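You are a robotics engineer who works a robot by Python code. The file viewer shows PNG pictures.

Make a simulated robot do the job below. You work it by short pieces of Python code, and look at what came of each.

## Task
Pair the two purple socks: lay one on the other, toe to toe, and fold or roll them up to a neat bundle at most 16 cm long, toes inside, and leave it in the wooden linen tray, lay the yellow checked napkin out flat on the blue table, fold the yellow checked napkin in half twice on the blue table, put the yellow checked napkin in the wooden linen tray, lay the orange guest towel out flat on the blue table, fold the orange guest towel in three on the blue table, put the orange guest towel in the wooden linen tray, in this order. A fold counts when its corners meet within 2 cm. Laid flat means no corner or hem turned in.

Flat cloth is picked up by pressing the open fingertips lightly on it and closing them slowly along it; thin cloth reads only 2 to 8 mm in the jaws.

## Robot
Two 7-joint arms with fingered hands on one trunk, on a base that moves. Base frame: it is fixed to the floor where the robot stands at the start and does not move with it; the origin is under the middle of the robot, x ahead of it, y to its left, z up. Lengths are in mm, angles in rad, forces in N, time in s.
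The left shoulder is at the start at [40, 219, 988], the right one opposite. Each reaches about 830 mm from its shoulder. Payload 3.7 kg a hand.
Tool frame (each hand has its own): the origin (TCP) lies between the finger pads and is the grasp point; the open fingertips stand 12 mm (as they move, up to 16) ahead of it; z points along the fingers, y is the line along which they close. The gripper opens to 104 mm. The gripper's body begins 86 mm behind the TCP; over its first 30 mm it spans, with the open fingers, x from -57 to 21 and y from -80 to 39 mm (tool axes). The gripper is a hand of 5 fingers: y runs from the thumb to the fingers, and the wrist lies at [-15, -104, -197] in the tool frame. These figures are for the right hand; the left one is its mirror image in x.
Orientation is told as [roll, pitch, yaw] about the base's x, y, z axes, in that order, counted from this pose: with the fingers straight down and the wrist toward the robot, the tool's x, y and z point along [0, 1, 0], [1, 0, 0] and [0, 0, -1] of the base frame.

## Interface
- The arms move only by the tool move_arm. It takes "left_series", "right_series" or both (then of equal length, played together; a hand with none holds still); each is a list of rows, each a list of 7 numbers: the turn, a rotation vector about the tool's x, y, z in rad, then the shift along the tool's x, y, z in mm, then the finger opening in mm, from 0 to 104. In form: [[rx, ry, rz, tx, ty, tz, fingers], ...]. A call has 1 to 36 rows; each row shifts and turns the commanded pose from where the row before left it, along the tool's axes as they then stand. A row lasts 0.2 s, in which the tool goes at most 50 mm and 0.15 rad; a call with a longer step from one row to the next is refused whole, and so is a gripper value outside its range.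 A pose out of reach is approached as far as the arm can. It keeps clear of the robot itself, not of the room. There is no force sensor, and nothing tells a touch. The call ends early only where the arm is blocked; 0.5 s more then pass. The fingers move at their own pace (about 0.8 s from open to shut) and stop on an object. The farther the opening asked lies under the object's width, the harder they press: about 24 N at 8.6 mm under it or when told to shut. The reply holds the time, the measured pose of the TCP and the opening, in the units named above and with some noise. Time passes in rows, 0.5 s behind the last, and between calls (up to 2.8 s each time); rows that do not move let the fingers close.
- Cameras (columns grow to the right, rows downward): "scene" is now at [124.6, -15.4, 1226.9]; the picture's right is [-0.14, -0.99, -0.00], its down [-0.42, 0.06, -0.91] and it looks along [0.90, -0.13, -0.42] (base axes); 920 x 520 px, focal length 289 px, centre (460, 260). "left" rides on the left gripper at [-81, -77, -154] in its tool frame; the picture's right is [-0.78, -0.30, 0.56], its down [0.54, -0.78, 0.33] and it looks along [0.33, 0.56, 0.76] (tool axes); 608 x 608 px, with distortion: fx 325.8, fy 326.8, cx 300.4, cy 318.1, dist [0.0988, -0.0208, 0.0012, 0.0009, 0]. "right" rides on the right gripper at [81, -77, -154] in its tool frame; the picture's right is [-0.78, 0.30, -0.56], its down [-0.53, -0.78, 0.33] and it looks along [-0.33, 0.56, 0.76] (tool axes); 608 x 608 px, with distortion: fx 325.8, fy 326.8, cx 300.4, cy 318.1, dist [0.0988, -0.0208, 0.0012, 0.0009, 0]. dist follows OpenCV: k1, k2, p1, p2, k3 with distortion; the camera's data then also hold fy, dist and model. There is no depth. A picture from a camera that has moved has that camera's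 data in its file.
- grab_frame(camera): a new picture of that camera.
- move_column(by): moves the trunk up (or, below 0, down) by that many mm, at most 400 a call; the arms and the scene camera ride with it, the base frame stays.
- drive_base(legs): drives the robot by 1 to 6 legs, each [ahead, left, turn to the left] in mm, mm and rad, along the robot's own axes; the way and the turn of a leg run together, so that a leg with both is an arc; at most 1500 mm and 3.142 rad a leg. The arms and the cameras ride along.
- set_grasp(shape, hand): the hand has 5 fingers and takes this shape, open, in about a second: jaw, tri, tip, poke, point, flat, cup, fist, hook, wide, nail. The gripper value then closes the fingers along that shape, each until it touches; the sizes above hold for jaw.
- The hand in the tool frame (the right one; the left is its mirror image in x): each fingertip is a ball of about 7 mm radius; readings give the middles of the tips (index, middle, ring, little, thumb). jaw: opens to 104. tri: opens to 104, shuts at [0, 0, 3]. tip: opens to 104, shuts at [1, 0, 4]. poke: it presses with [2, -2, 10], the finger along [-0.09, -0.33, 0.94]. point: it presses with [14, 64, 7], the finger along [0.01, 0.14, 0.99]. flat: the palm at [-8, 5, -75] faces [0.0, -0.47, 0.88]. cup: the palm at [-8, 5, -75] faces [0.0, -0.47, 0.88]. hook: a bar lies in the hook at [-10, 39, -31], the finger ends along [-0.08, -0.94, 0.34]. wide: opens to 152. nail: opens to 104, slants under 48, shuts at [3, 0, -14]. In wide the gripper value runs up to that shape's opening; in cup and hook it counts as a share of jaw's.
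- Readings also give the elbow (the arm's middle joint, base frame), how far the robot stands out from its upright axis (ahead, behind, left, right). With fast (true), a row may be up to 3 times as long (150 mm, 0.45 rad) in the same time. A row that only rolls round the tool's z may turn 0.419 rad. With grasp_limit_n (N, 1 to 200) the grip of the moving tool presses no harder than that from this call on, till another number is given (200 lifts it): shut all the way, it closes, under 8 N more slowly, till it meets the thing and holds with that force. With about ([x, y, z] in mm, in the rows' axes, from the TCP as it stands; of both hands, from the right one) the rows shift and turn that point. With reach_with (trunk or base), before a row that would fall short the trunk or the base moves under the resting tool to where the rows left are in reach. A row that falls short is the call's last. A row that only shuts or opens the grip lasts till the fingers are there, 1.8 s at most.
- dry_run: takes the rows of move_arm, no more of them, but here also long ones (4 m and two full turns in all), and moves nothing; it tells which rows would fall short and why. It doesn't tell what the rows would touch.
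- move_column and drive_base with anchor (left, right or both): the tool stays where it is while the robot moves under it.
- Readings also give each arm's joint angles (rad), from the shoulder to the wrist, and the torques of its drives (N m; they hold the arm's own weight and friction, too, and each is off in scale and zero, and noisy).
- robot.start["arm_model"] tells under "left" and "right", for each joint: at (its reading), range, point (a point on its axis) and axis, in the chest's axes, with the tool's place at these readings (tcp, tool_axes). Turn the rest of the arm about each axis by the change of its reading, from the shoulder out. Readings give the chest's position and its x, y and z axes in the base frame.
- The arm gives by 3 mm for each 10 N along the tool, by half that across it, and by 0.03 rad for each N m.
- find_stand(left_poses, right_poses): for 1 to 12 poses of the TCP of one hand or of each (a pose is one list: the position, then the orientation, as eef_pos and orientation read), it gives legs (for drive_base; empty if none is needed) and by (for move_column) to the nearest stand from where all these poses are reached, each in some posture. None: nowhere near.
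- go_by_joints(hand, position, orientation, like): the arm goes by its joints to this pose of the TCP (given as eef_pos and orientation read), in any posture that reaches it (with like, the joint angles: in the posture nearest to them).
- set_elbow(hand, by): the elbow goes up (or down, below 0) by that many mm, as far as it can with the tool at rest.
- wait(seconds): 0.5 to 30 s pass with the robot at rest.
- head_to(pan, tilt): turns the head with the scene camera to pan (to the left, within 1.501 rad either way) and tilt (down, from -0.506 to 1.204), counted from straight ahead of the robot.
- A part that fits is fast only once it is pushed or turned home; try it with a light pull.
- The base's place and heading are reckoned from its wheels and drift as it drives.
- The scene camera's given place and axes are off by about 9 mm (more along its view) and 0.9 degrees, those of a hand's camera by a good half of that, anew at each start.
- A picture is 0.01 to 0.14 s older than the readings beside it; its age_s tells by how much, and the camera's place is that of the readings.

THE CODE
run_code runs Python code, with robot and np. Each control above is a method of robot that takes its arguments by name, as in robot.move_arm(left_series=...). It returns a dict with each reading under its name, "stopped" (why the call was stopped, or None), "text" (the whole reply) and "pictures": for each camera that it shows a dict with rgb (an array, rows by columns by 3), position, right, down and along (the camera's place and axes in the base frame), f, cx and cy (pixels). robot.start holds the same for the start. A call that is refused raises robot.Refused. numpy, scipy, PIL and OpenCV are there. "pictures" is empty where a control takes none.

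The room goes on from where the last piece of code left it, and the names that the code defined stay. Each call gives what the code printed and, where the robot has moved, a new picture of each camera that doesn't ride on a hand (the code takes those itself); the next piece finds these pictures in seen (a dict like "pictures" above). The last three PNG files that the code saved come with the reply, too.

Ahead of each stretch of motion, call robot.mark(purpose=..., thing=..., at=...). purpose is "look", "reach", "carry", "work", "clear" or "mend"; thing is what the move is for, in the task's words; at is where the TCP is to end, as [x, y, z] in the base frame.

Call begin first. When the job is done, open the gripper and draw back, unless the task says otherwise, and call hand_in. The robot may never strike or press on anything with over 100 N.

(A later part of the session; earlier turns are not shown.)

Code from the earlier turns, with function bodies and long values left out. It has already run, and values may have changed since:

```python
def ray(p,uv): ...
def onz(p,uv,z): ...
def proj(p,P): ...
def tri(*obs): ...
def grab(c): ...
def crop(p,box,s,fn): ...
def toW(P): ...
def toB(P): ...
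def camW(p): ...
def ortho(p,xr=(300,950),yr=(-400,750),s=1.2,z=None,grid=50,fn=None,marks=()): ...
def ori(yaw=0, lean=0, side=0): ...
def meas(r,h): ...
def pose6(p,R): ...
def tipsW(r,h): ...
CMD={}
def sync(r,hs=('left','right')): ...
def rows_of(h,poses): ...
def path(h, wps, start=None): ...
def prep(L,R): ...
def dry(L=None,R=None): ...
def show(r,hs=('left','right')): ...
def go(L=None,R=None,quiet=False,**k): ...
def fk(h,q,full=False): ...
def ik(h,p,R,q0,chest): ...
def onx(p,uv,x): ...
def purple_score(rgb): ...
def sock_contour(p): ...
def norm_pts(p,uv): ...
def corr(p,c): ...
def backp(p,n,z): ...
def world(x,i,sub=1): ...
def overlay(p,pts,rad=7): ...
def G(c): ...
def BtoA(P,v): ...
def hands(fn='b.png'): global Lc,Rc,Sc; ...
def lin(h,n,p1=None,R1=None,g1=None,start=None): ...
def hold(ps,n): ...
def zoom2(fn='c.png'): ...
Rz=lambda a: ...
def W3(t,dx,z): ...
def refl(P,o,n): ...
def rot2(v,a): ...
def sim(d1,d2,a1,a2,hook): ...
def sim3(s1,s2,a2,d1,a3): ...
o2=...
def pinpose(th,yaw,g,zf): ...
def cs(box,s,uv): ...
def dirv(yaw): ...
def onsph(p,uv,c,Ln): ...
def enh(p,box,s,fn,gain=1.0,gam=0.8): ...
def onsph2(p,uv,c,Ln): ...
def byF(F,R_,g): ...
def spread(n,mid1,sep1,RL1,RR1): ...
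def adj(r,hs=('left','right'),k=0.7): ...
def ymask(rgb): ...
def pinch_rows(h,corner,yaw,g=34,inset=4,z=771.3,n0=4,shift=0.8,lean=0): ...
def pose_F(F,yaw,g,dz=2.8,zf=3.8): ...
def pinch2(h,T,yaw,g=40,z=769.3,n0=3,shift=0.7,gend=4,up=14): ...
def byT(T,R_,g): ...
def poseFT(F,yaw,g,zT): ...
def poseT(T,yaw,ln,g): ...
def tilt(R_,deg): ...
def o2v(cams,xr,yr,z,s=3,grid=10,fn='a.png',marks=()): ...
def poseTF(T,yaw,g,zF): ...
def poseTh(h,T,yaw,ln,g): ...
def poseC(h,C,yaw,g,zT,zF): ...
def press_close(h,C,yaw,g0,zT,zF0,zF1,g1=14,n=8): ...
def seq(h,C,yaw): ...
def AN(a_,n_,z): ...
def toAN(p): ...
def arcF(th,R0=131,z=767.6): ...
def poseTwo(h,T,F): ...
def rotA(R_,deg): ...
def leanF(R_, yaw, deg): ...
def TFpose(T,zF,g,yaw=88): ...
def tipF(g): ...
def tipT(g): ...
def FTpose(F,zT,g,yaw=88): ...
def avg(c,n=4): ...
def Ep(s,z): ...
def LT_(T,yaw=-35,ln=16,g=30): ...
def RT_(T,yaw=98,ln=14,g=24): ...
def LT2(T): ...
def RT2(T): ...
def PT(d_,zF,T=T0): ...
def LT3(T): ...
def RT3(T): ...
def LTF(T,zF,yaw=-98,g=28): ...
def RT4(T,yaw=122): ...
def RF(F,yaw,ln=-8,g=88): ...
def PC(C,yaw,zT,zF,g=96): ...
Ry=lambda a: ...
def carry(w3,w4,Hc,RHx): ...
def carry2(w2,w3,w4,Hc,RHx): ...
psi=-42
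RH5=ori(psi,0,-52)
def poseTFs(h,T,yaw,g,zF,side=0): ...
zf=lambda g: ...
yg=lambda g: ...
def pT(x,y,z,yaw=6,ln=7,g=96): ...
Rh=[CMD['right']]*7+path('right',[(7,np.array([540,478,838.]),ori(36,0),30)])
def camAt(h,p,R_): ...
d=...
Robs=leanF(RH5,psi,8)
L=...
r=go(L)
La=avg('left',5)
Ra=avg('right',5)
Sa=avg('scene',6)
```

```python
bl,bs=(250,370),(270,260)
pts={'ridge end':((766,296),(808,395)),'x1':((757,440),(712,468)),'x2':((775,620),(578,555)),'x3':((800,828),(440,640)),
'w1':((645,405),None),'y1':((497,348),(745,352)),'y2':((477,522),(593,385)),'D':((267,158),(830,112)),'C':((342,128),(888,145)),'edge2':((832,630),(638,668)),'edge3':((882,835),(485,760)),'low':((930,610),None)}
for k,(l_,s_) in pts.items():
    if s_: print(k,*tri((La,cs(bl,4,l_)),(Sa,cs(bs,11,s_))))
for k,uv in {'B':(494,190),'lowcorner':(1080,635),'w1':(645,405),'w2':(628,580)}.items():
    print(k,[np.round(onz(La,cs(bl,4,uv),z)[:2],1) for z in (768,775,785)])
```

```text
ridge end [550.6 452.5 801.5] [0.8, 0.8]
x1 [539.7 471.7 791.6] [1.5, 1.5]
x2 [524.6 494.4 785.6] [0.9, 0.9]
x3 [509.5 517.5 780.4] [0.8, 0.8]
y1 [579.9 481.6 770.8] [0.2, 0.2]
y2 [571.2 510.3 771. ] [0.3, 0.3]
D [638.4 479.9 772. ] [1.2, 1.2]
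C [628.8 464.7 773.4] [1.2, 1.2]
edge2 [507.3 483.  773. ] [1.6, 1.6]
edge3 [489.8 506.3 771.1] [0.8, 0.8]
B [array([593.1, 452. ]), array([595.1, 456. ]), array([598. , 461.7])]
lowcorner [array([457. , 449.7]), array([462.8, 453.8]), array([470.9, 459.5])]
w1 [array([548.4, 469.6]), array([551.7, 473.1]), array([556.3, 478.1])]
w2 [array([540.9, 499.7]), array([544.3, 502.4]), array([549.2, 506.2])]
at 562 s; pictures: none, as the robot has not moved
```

```python
Pc=np.array([538,486,786.5])
R1=path('right',[(6,Pc+[-6,-12,44],ori(34,0),34),(4,Pc,ori(31,0),34)])
R1+=[(Pc,ori(31,0),g) for g in (26,18,10,0,0)]
R2=path('right',[(6,Pc+[-25,0,3],ori(22,0),0)],start=R1[-1])
d=dry(None,R1+R2+path('right',[(4,Pc+[-40,0,3],ori(18,0),0)],start=R2[-1]));assert 'short' not in d['text']
robot.mark(purpose='mend',thing='yellow checked napkin',at=list(toB(R2[-1][0])))
r=go(None,R1+R2)
print(tipsW(r,'right'))
hands()
La=avg('left',4);Ra=avg('right',4);Sa=avg('scene',4)
enh(La,(250,370,530,608),4,'c.png',1.0)
o2([La,Ra,Sa],(430,660),(435,620),771,s=3.4,fn='a.png')
```

```text
right_series 25 max step 37.1 max turn 0.117
right hand would fall short: row 9, 10, 16, 17, 18, 19, 20 (row 9: the arm would meet the robot's body; short by 12.0 mm and 0.017 rad; no clear posture reaches the last pose from here; it does with the base 71.0 mm ahead and 71.0 to the left; it does with the tool turned by [0.192, 0.175, 0.0] rad about the base axes; with reach_with the robot looks for a place from which the rows are in reach)
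right fingertips at the last pose, as now bent (base frame): [[866.0, -191.0, 785.0], [865.0, -209.0, 785.0], [826.0, -224.0, 844.0], [825.0, -236.0, 851.0], [800.0, -199.0, 786.0]]
Traceback (most recent call last):
  File "code247", line 5, in <module>
    d=dry(None,R1+R2+path('right',[(4,Pc+[-40,0,3],ori(18,0),0)],start=R2[-1]));assert 'short' not in d['text']
                                                                                       ^^^^^^^^^^^^^^^^^^^^^^^^
AssertionError
at 562 s; pictures: scene
```

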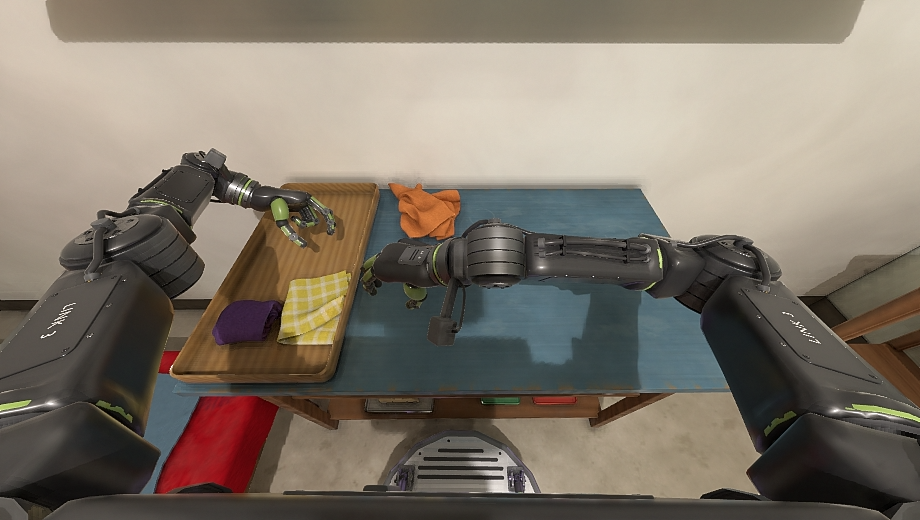

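```python
Pc=np.array([538,487,787.5])
for sd,ln in [(14,0),(18,0),(22,0),(18,5)]:
    R1=path('right',[(6,Pc+[-6,-14,44],ori(34,ln,sd),34),(4,Pc,ori(31,ln,sd),34)])
    R1+=[(Pc,ori(31,ln,sd),g) for g in (26,18,10,0,0)]
    R2=path('right',[(6,Pc+[-25,0,3],ori(24,ln,sd),0)],start=R1[-1])
    d=dry(None,R1+R2+path('right',[(4,Pc+[-40,0,3],ori(20,ln,sd),0),(6,Pc+[-75,0,-2],ori(20,ln,sd),24)],start=R2[-1]));print(sd,ln,'short' in d['text'])
    if 'short' not in d['text']: break
```

```text
right_series 31 max step 36.6 max turn 0.118
every row is in reach
right fingertips at the last pose, as now bent (base frame): [[832.0, -176.0, 784.0], [833.0, -194.0, 779.0], [794.0, -224.0, 833.0], [794.0, -237.0, 837.0], [768.0, -186.0, 783.0]]
14 0 False
at 562 s; pictures: scene
```

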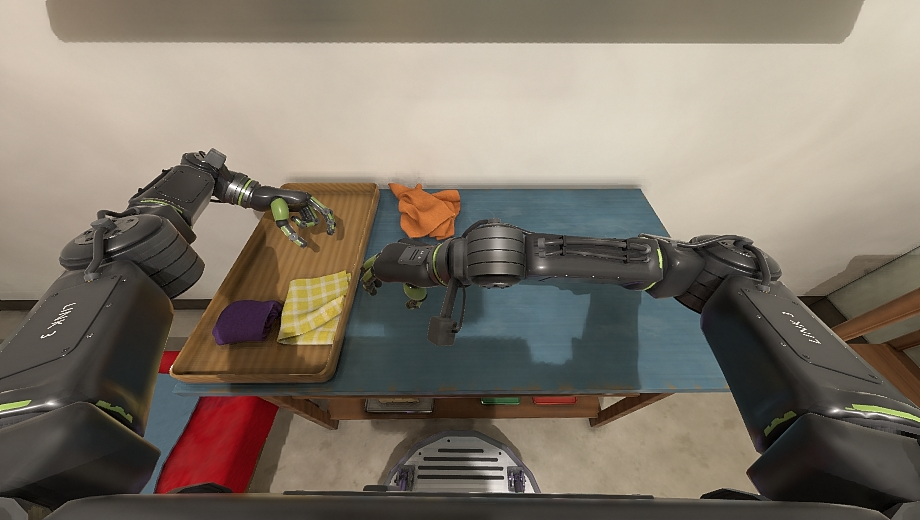

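```python
robot.mark(purpose='mend',thing='yellow checked napkin',at=list(toB(R2[-1][0])))
r=go(None,R1+R2)
print(tipsW(r,'right'))
hands()
La=avg('left',4);Ra=avg('right',4);Sa=avg('scene',4)
enh(La,(250,370,530,608),4,'c.png',1.0)
o2([La,Ra,Sa],(430,660),(435,620),771,s=3.4,fn='a.png')
```

```text
t 568.1
right at [512.7 486.4 789.1] err [-0.3 -0.6 -1.4] rot err(mrad) [-3.3  4.   1.1] w 0.1 cmd 0.0 tipz [788.6 781.8 844.2 847.9 787. ]
    q [1.065, -0.293, -1.564, 1.316, 0.511, -1.175, 1.374] tau [10.8, -4.93, 6.82, 2.64, -0.56, 0.42, -0.04]
[[509.  495.1 788.6]
 [519.2 483.5 781.8]
 [523.8 447.5 844.2]
 [528.4 436.2 847.9]
 [507.9 488.6 787. ]]
at 568 s; pictures: scene, b.png, c.png, a.png
```

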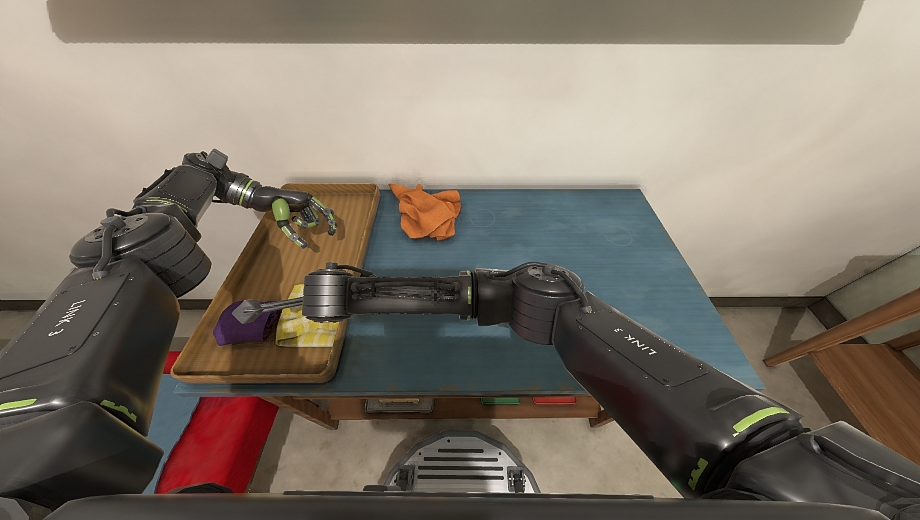

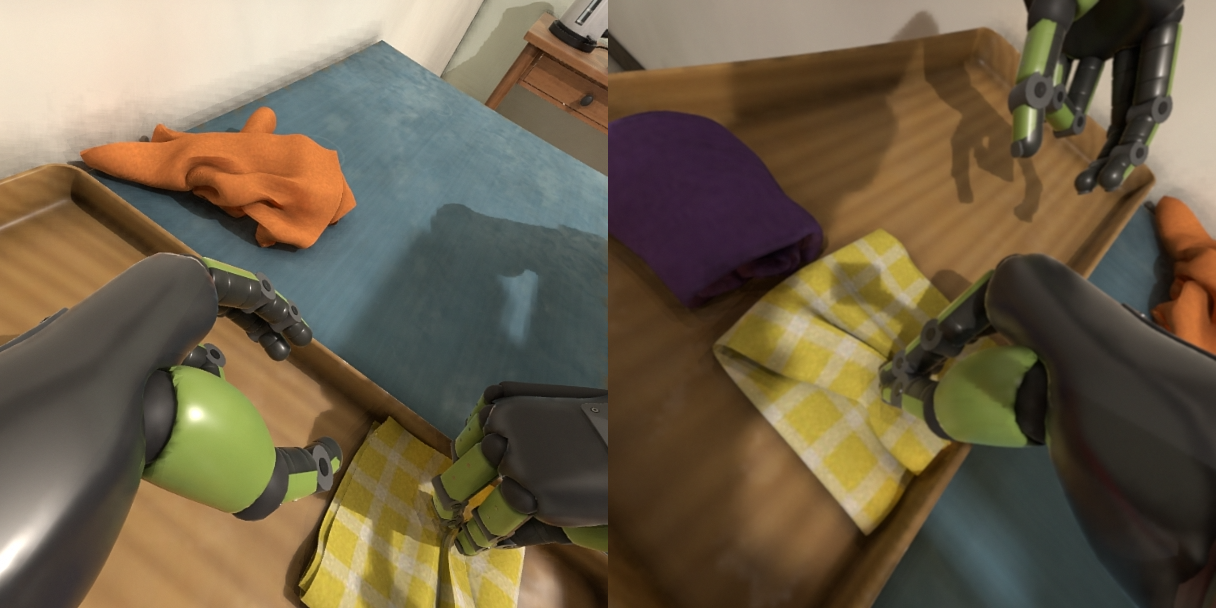

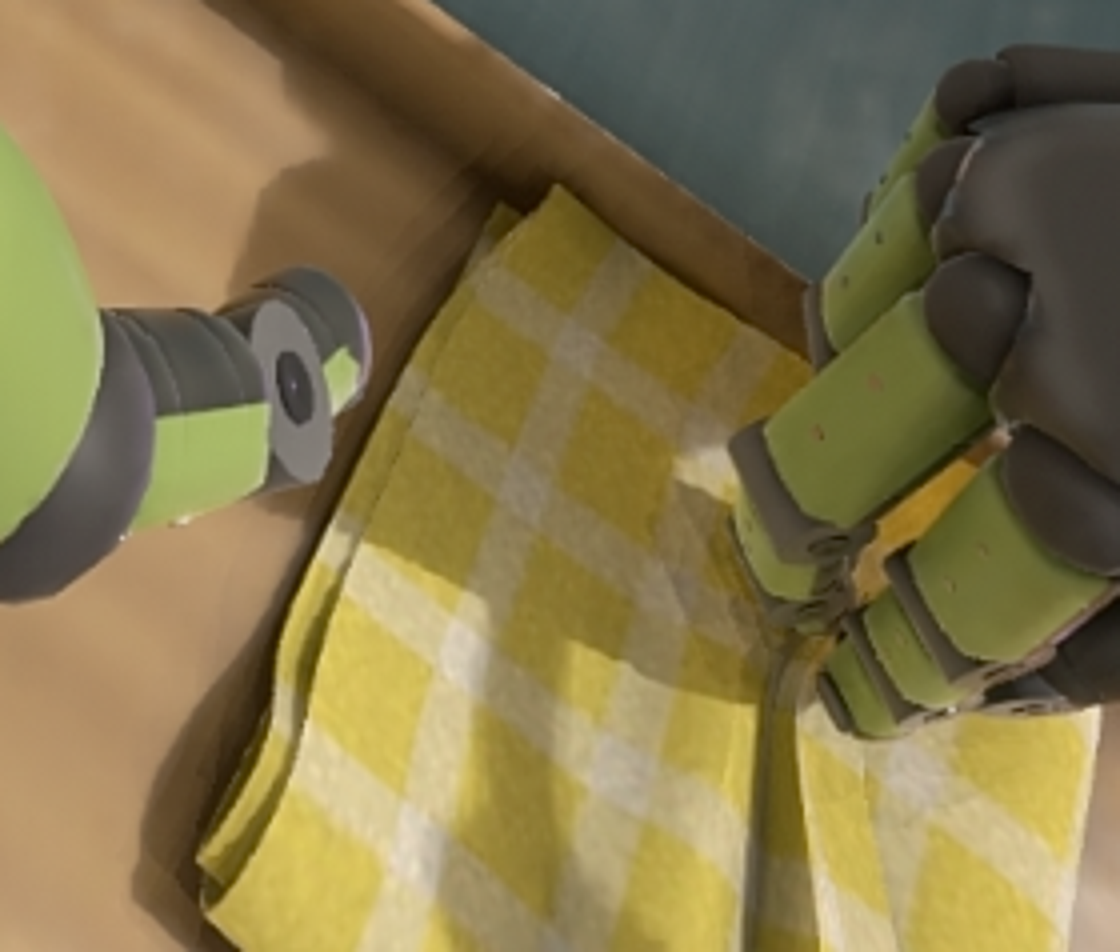

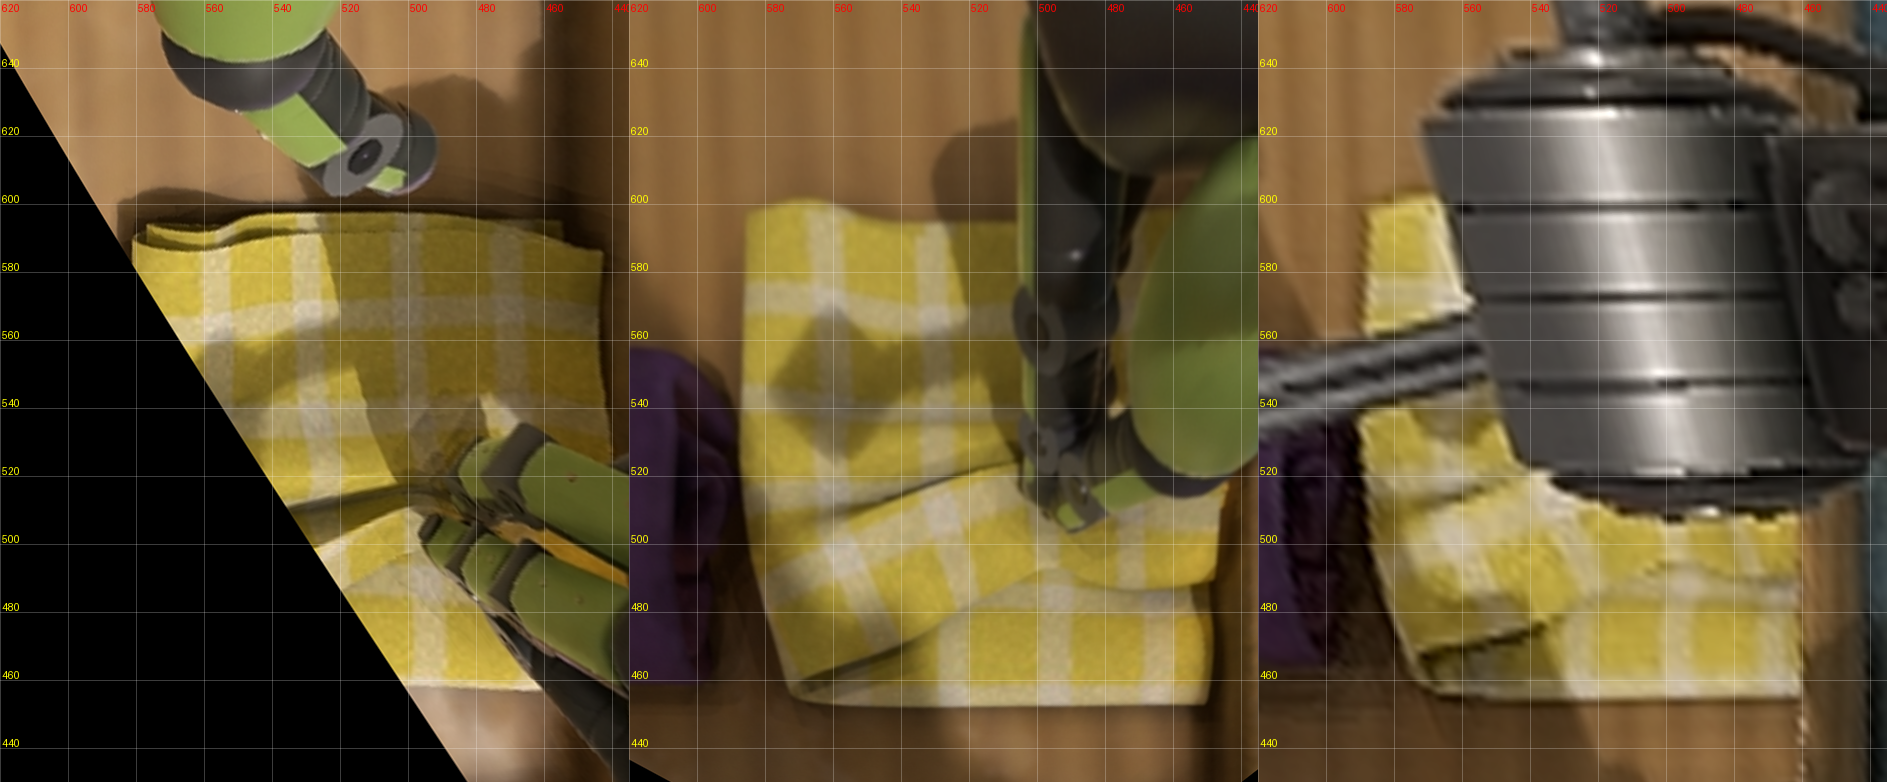

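```python
La=avg('left',10)
enh(La,(340,395,440,485),11,'a.png',1.5,0.9)
enh(La,(290,480,380,608),8,'c.png',1.3,0.9)
```

```text
at 568 s; pictures: a.png, c.png
```

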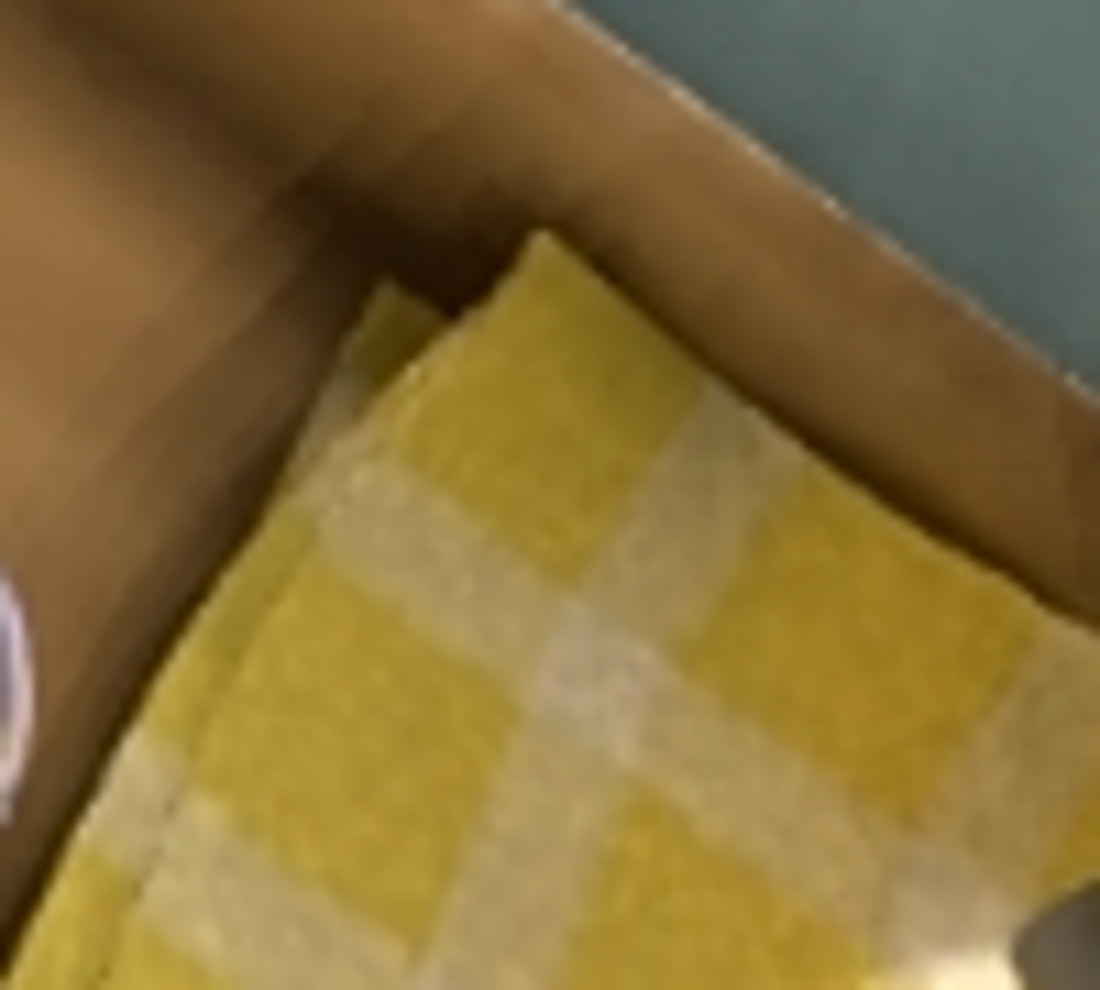

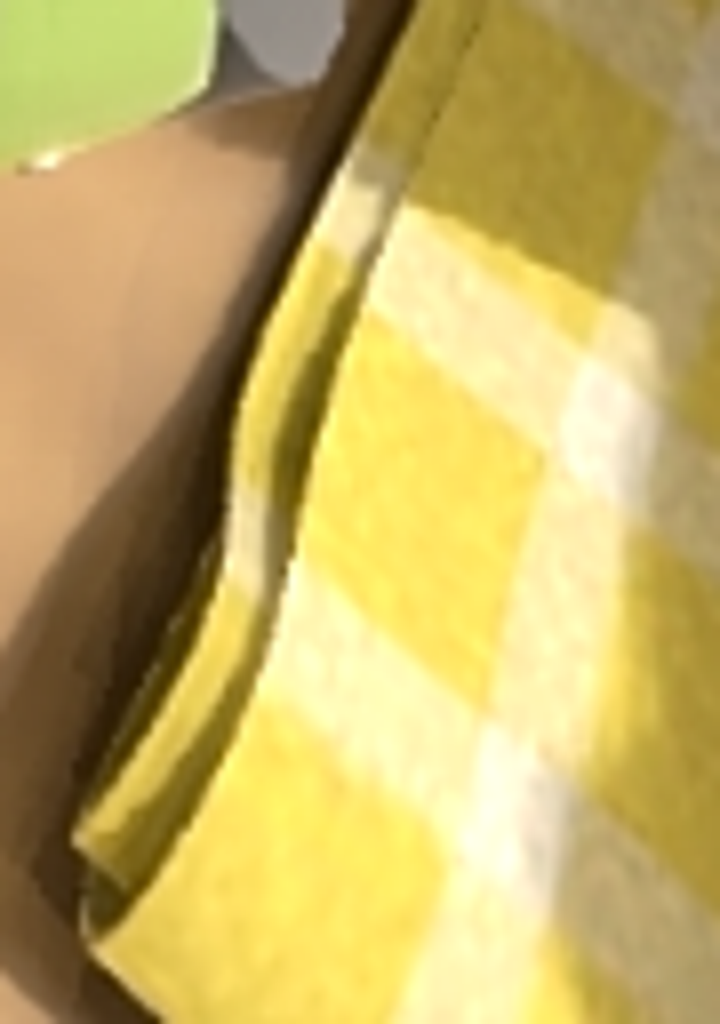

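```python
p0,R0,_=CMD['right']
Rr=path('right',[(4,p0+[3,11,0],None,0)])
d=dry(None,Rr);assert 'short' not in d['text']
robot.mark(purpose='mend',thing='yellow checked napkin',at=list(toB(Rr[-1][0])))
r=go(None,Rr)
print(tipsW(r,'right'))
hands()
La=avg('left',6);Ra=avg('right',4);Sa=avg('scene',2)
enh(La,(340,395,440,485),11,'c.png',1.5,0.9)
o2([La,Ra],(430,630),(435,610),771,s=4.5,fn='a.png')
```

```text
right_series 4 max step 3.5 max turn 0.000
every row is in reach
right fingertips at the last pose, as now bent (base frame): [[854.0, -185.0, 789.0], [859.0, -198.0, 783.0], [853.0, -234.0, 848.0], [854.0, -246.0, 850.0], [849.0, -189.0, 788.0]]
t 569.7
right at [517.6 497.9 790.9] err [ 1.6 -0.1  0.4] rot err(mrad) [-3.3  4.   1.1] w 0.1 cmd 0.0 tipz [788.9 783.6 848.8 850.  788.1]
    q [1.066, -0.332, -1.557, 1.253, 0.518, -1.157, 1.354] tau [10.27, -5.14, 6.36, 2.77, -0.76, 0.24, 0.06]
[[515.1 506.3 788.9]
 [524.1 495.1 783.6]
 [530.4 459.7 848.8]
 [534.8 447.5 850. ]
 [512.4 500.4 788.1]]
at 570 s; pictures: scene, b.png, c.png, a.png
```

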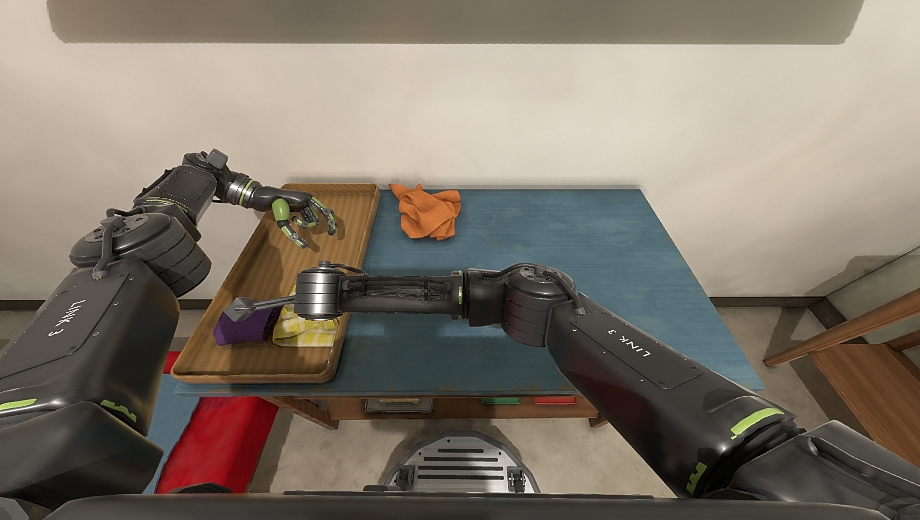

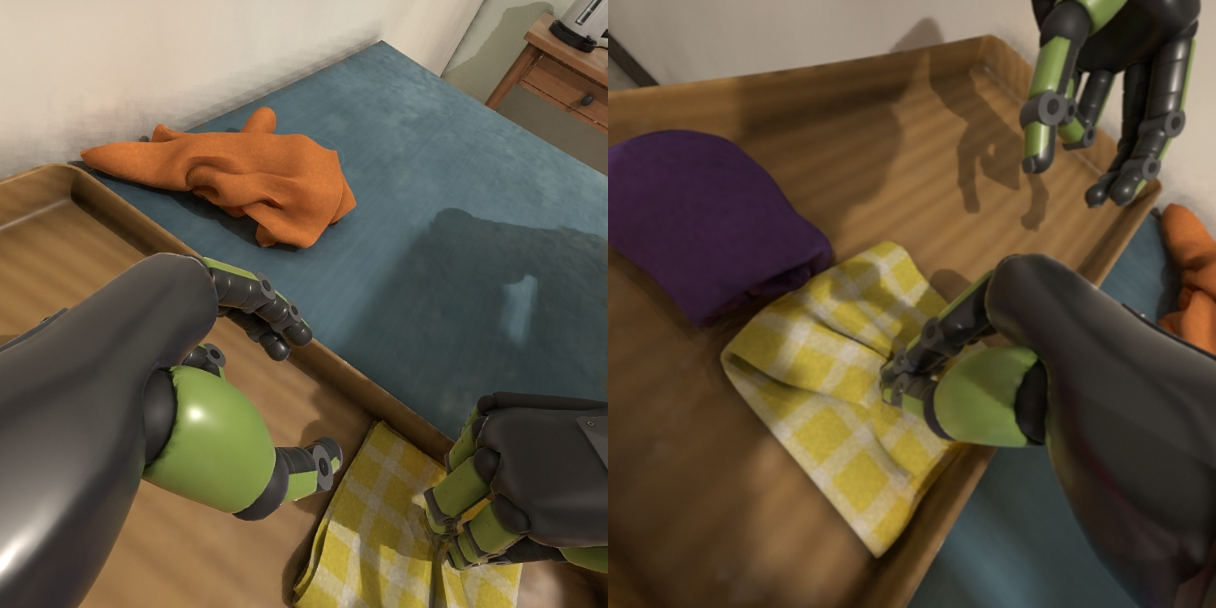

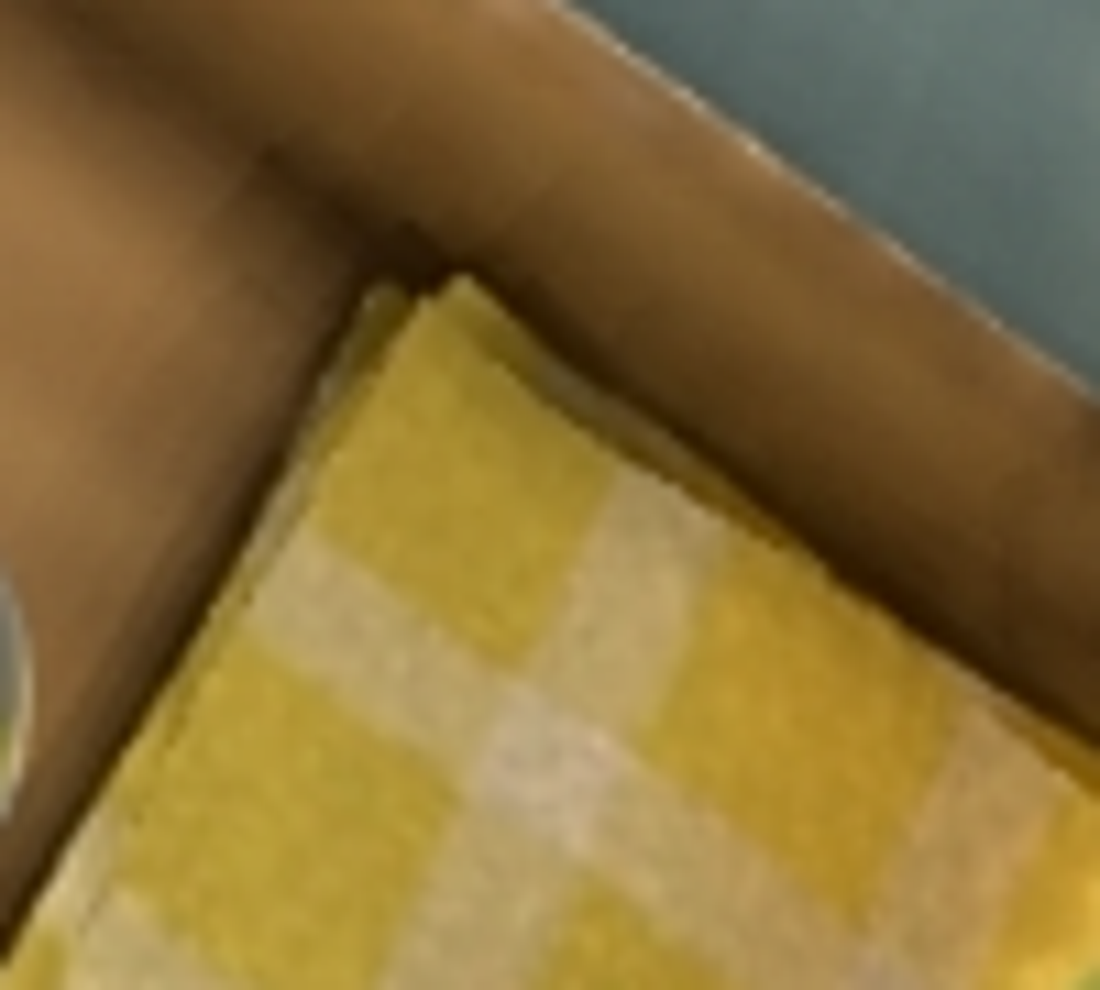

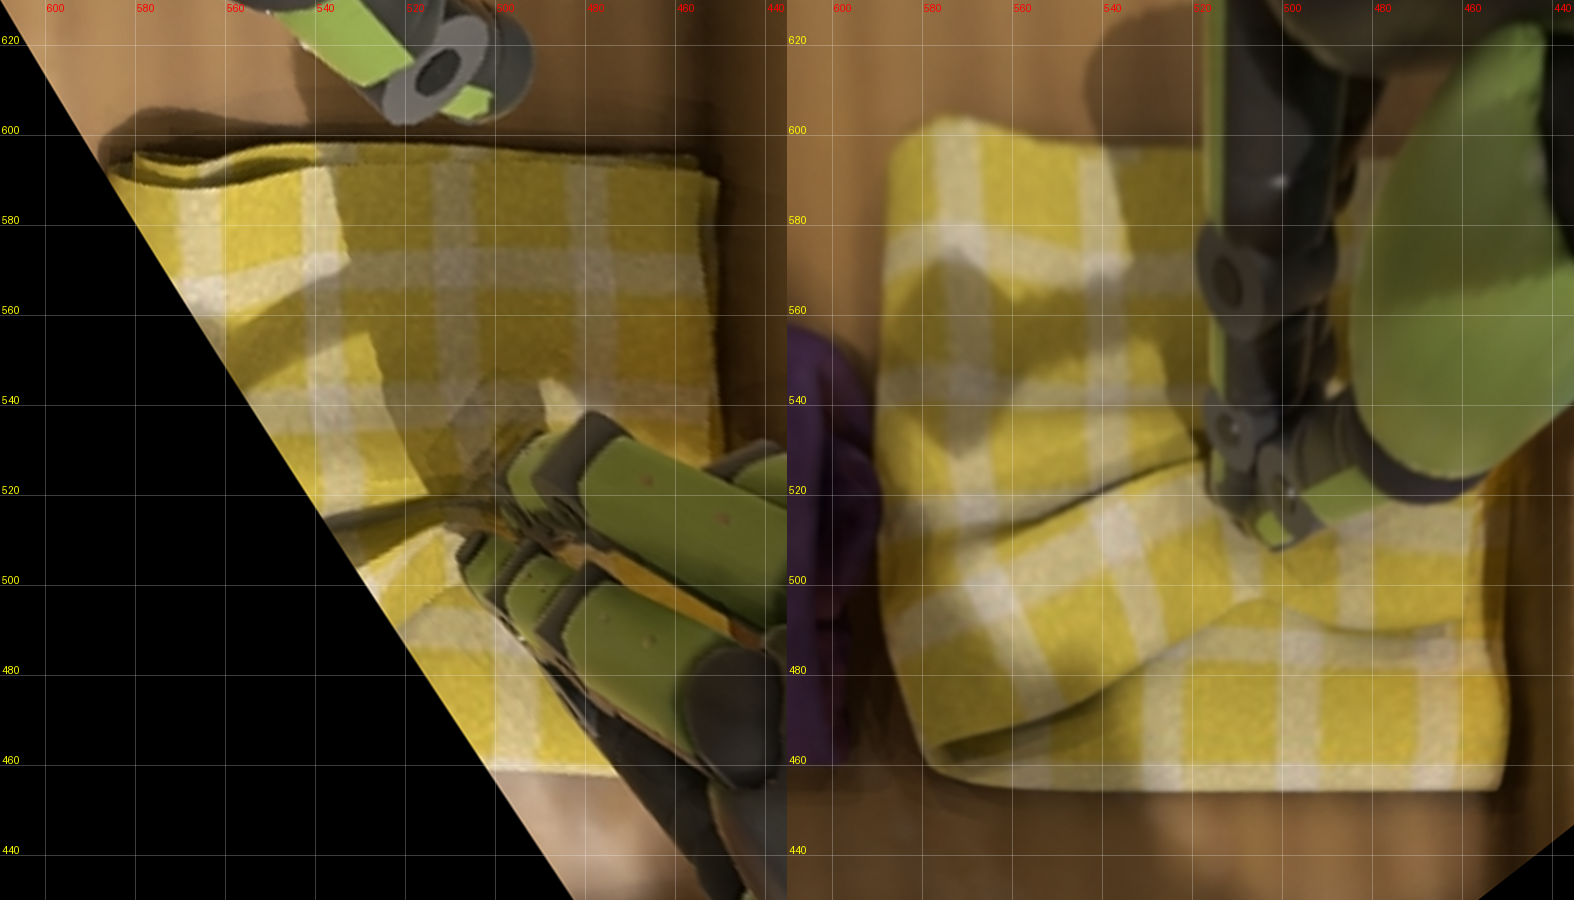

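```python
from scipy.optimize import brentq
def poseMT(M,yaw,g,zT,side):
    m=tipF(g)+[-11.5,0,0.3];t=tipT(g)
    f=lambda ln:(ori(yaw,ln,side)@(t-m))[2]+M[2]-zT
    ln=brentq(f,-40,40);R_=ori(yaw,ln,side)
    return np.array(M,float)-R_@m,R_,g
seq=[((525.5,495.5,781),22,4,784,14),((526,495.5,778.5),20,4,779.8,14),((526,495.5,778),18,8,778.9,14)]
seq+=[((526,495.5,778),y_,g,778.7,14) for y_,g in [(15,12),(12,16),(10,20),(8,24)]]
S1=[poseMT(*s) for s in seq]
S2=[poseMT((526,495.5,778),y_,g,778.5,14) for y_,g in [(7,28),(6,32),(6,36),(6,40),(6,44)]]
for p,R_,g in S1+S2: print(g,p,p+R_@tipT(g))
d=dry(None,S1+S2);print('short' in d['text'])
```

```text
4 [513.5 501.  787.7] [504.6 499.  784. ]
4 [513.6 501.3 784.3] [505.1 499.6 779.8]
8 [511.9 501.  783.6] [501.4 499.1 778.9]
12 [510.3 501.3 783.5] [497.8 499.3 778.7]
16 [508.7 501.7 783.4] [494.2 499.9 778.7]
20 [507.  501.9 783.4] [490.4 500.3 778.7]
24 [505.3 502.3 783.4] [486.7 501.  778.7]
28 [503.5 502.4 783.3] [482.8 501.1 778.5]
32 [501.6 502.6 783.3] [478.9 501.4 778.5]
36 [499.7 502.4 783.2] [475.  501.  778.5]
40 [497.7 502.2 783.1] [471.  500.6 778.5]
44 [495.8 502.  783.1] [467.  500.2 778.5]
right_series 12 max step 4.9 max turn 0.100
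right hand would fall short: row 5 (row 5: the arm would meet the robot's body; short by 2.0 mm and 0.052 rad; no clear posture reaches the last pose from here; it does with the base 71.0 mm ahead and 71.0 to the left; it does with the tool turned by [0.209, 0.14, 0.052] rad about the base axes; with reach_with the robot looks for a place from which the rows are in reach)
right fingertips at the last pose, as now bent (base frame): [[840.0, -175.0, 781.0], [840.0, -190.0, 776.0], [819.0, -220.0, 841.0], [816.0, -233.0, 842.0], [834.0, -178.0, 780.0]]
True
at 570 s; pictures: scene
```

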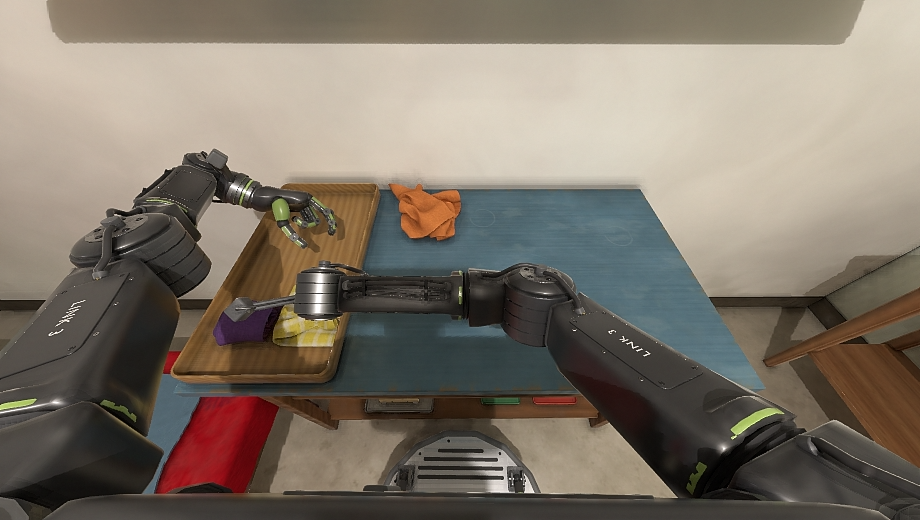

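```python
def mk(y1,s1):
    gs=[4,4,8,12,16,20,24,28,32,36,40,44]
    zM=[781,778.5]+[778]*10;zT=[784,779.8,778.9]+[778.6]*9
    ys=np.interp(range(12),[0,2,8,11],[23,21,y1+1,y1]);ss=np.interp(range(12),[0,2,7,11],[14,15,s1,s1])
    return [poseMT((526,495.5,zm),y_,g,zt,s) for zm,y_,g,zt,s in zip(zM,ys,gs,zT,ss)]
for y1,s1 in [(8,20),(9,23),(12,20),(14,20)]:
    S=mk(y1,s1);d=dry(None,S);print(y1,s1,'short' in d['text'])
    if 'short' not in d['text']: break
for p,R_,g in S: print(g,p,p+R_@tipT(g))
```

```text
right_series 12 max step 4.5 max turn 0.101
every row is in reach
right fingertips at the last pose, as now bent (base frame): [[839.0, -176.0, 782.0], [839.0, -190.0, 776.0], [818.0, -228.0, 836.0], [816.0, -241.0, 836.0], [833.0, -179.0, 781.0]]
8 20 False
4 [513.9 500.8 787.7] [505.1 498.6 784. ]
4 [513.4 500.8 784.3] [504.9 498.9 779.8]
8 [511.6 500.2 783.6] [501.3 497.7 778.9]
12 [509.9 499.9 783.5] [497.6 497.2 778.6]
16 [508.2 499.7 783.6] [493.9 496.9 778.6]
20 [506.5 499.7 783.6] [490.1 496.9 778.6]
24 [504.7 499.8 783.7] [486.3 497.1 778.6]
28 [503.  500.  783.7] [482.5 497.6 778.6]
32 [501.2 500.5 783.7] [478.7 498.5 778.6]
36 [499.3 500.3 783.6] [474.7 498.1 778.6]
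40 [497.4 500.2 783.6] [470.8 497.9 778.6]
44 [495.5 500.2 783.5] [466.9 497.6 778.6]
at 570 s; pictures: scene
```

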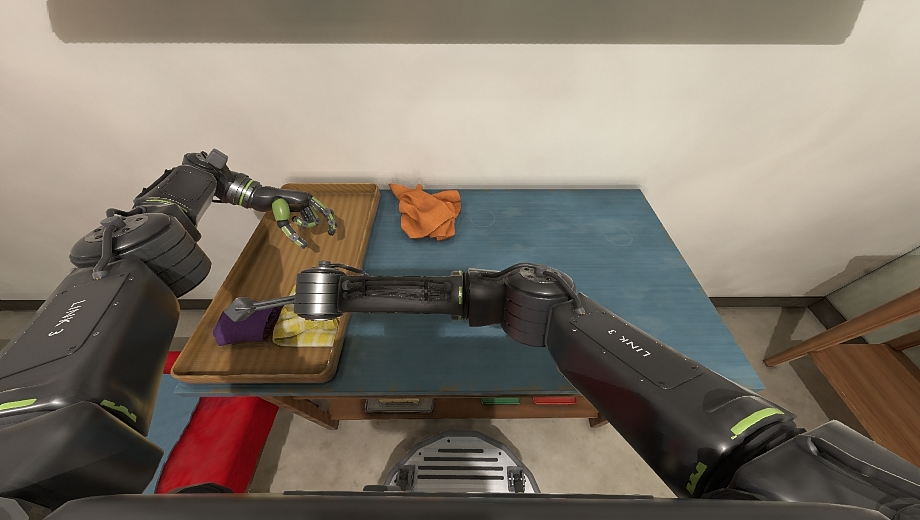

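```python
robot.mark(purpose='mend',thing='yellow checked napkin',at=list(toB(S[-1][0])))
r=go(None,S[:7])
print(tipsW(r,'right'))
hands()
La=avg('left',6);Ra=avg('right',4)
enh(La,(340,395,440,485),11,'c.png',1.5,0.9)
o2([La,Ra],(430,630),(435,610),771,s=4.5,fn='a.png')
```

```text
t 571.8
right at [505.1 499.1 784.6] err [ 0.4 -0.7  0.9] rot err(mrad) [-1.4  3.3  1. ] w 23.6 cmd 24 tipz [785.7 779.5 827.4 829.9 779.6]
    q [0.976, -0.321, -1.614, 1.354, 0.236, -1.244, 1.674] tau [9.46, -4.96, 6.43, 3.32, -0.95, 0.13, -0.01]
[[521.1 512.2 785.7]
 [526.2 496.9 779.5]
 [502.7 455.8 827.4]
 [504.7 443.4 829.9]
 [486.  494.8 779.6]]
at 572 s; pictures: scene, b.png, c.png, a.png
```

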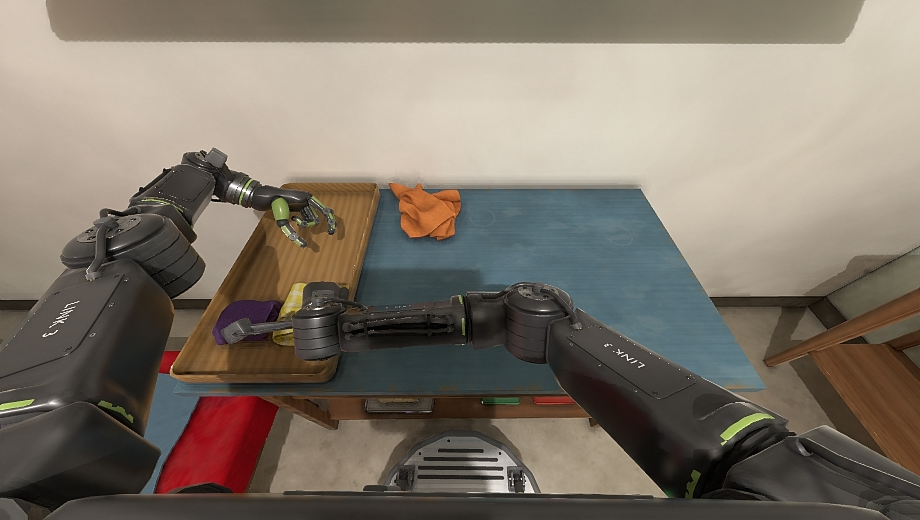

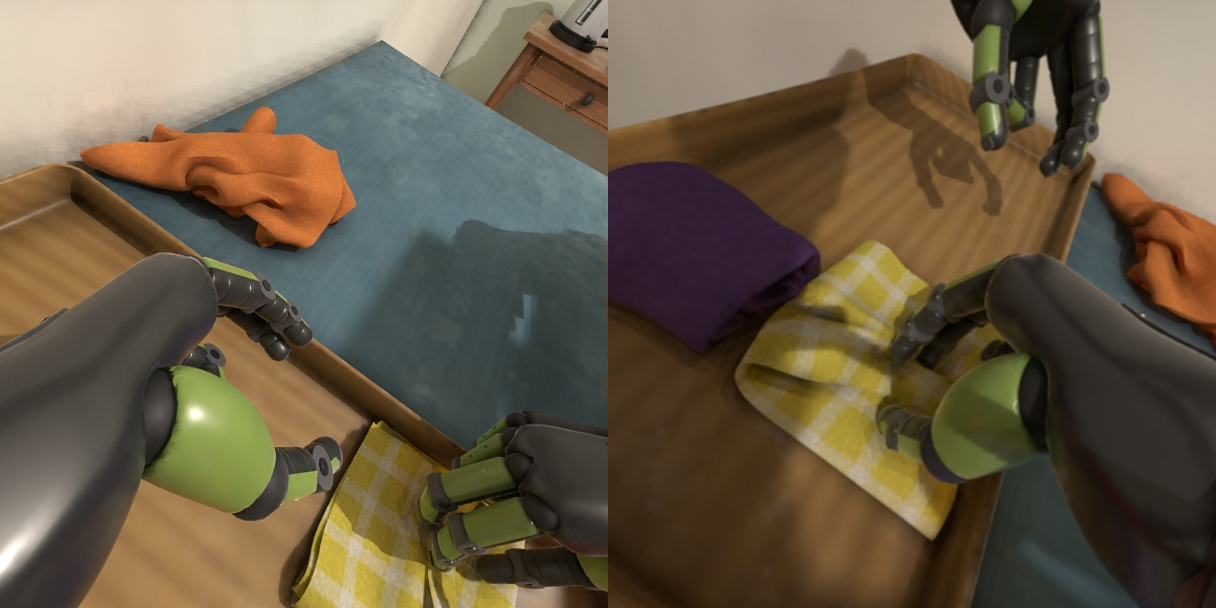

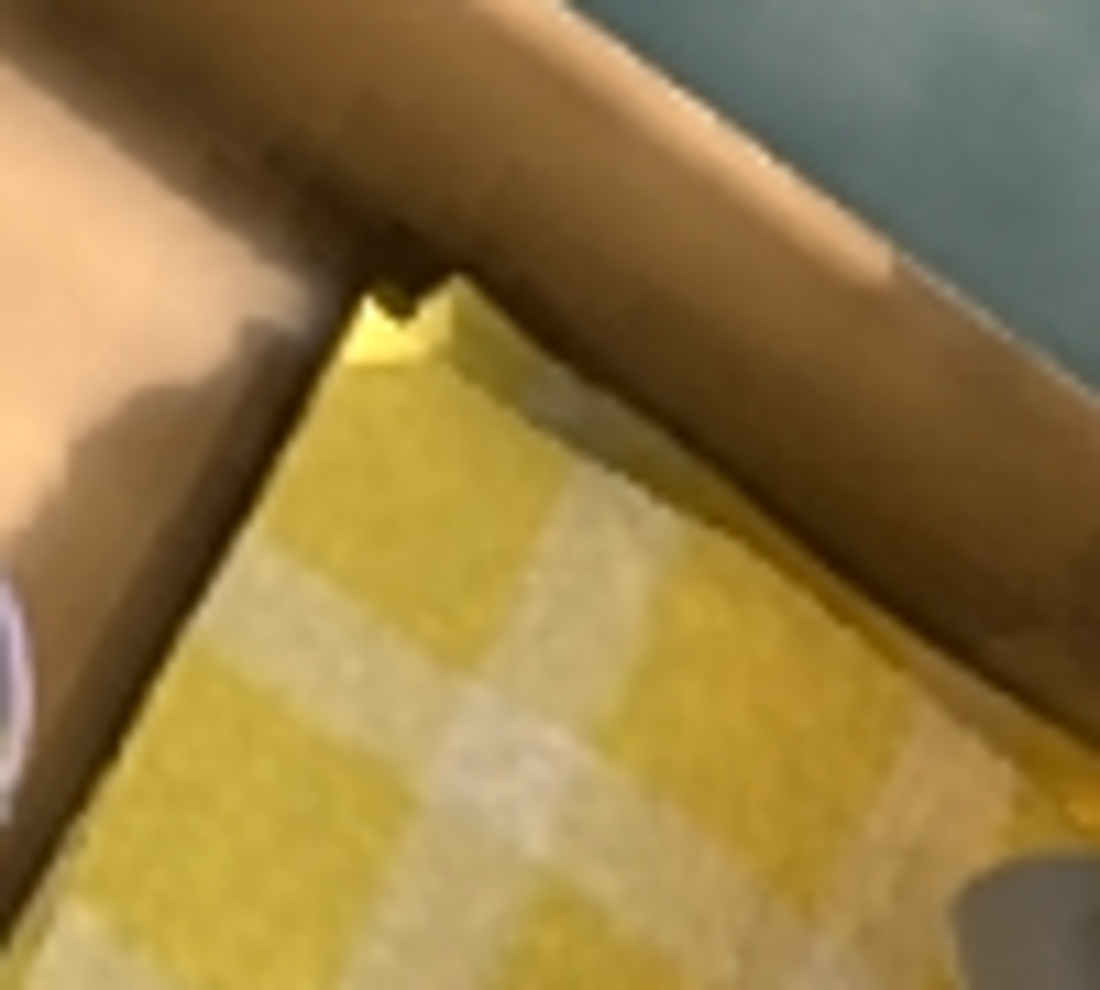

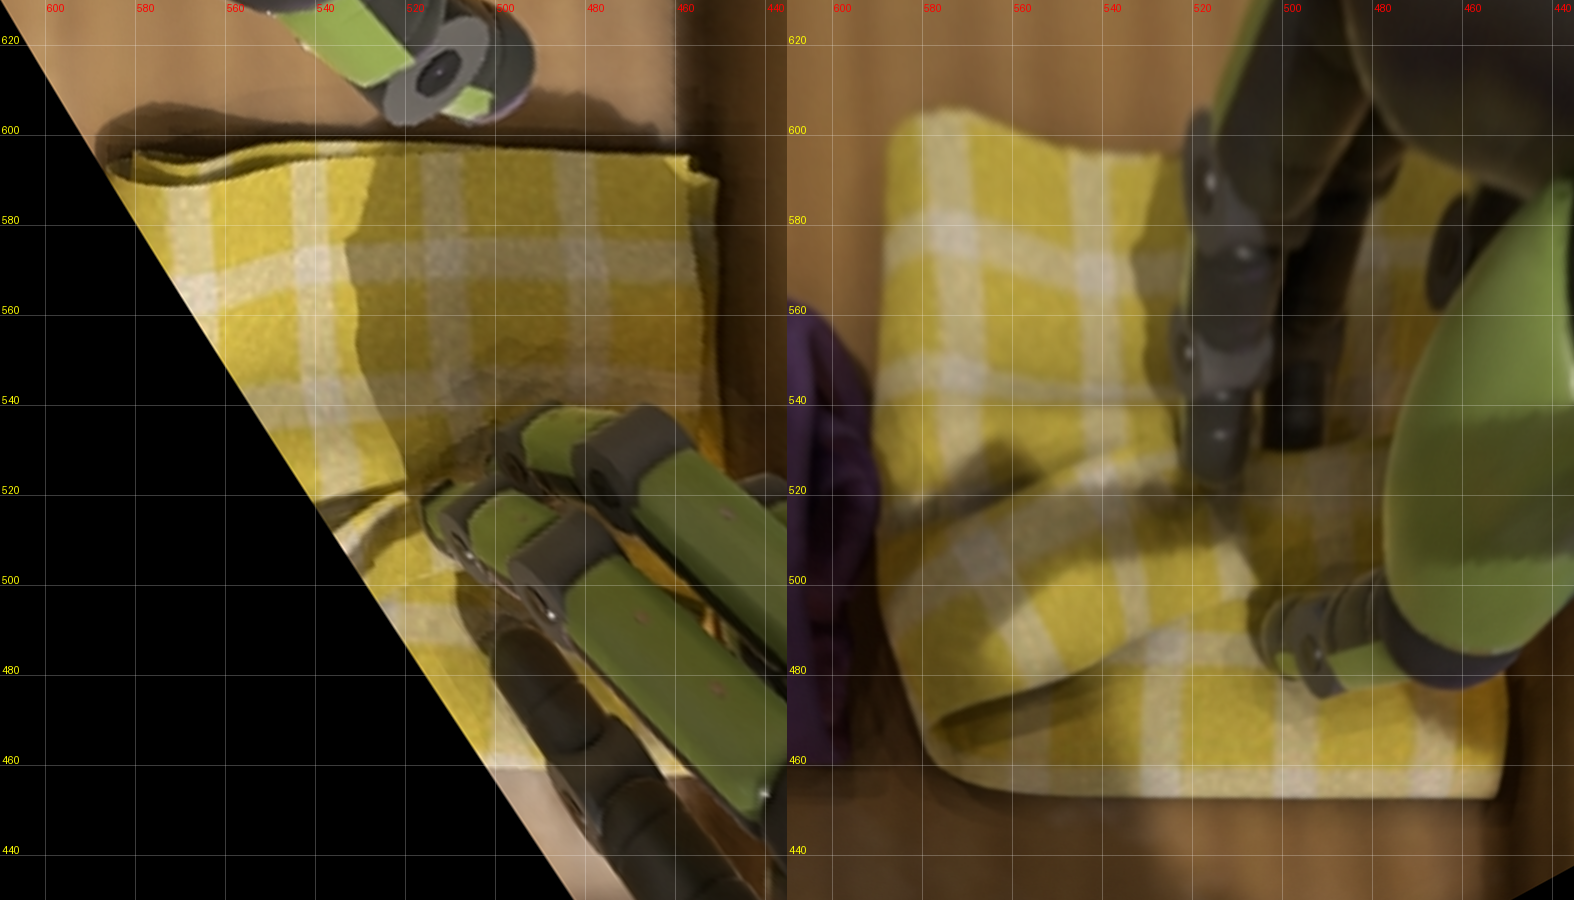

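```python
M0=(580,487)
p0,R0,g0=CMD['right']
hov=poseMT(M0+(797,),9,60,799,20)
dn=poseMT(M0+(774.8,),9,60,776.2,20)
A1=path('right',[(2,p0+[2,0,15],None,26),(4,)+tuple(hov)]);A1+=path('right',[(4,)+tuple(dn)],start=A1[-1])
gs=[65,70,75,80,85,90,95,100]
A2=[poseMT(M0+(774.5,),y_,g,776.2,20) for y_,g in zip(np.linspace(8.5,5.5,8),gs)]
print([np.round(p+R_@tipT(g),1) for p,R_,g in [dn,A2[3],A2[-1]]])
d=dry(None,A1+A2);assert 'short' not in d['text']
robot.mark(purpose='mend',thing='yellow checked napkin',at=list(toB(A2[-1][0])))
r=go(None,A1+A2[:3])
print(tipsW(r,'right'))
hands()
La=avg('left',4);Ra=avg('right',4)
enh(Ra,(110,220,380,560),3,'c.png',1.3,0.9)
o2([La,Ra],(430,630),(435,610),771,s=4.5,fn='a.png')
```

```text
[array([505.1, 485.6, 776.2]), array([485.3, 485.4, 776.2]), array([465.4, 486.2, 776.2])]
right_series 18 max step 11.8 max turn 0.024
every row is in reach
right fingertips at the last pose, as now bent (base frame): [[879.0, -198.0, 780.0], [875.0, -214.0, 774.0], [840.0, -242.0, 823.0], [836.0, -254.0, 826.0], [839.0, -197.0, 776.0]]
t 574.7
right at [536.2 489.5 780.1] err [ 1.8 -0.4 -0. ] rot err(mrad) [-8.5  2.9  4.3] w 75.6 cmd 75 tipz [780.9 774.4 823.2 825.5 775.8]
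    q [0.981, -0.319, -1.545, 1.267, 0.3, -1.234, 1.651] tau [9.33, -4.78, 5.05, 2.46, -0.57, -0.21, 0.0]
[[578.4 504.7 780.9]
 [584.1 489.3 774.4]
 [533.1 446.7 823.2]
 [532.9 434.2 825.5]
 [489.9 484.5 775.8]]
at 575 s; pictures: scene, b.png, c.png, a.png
```

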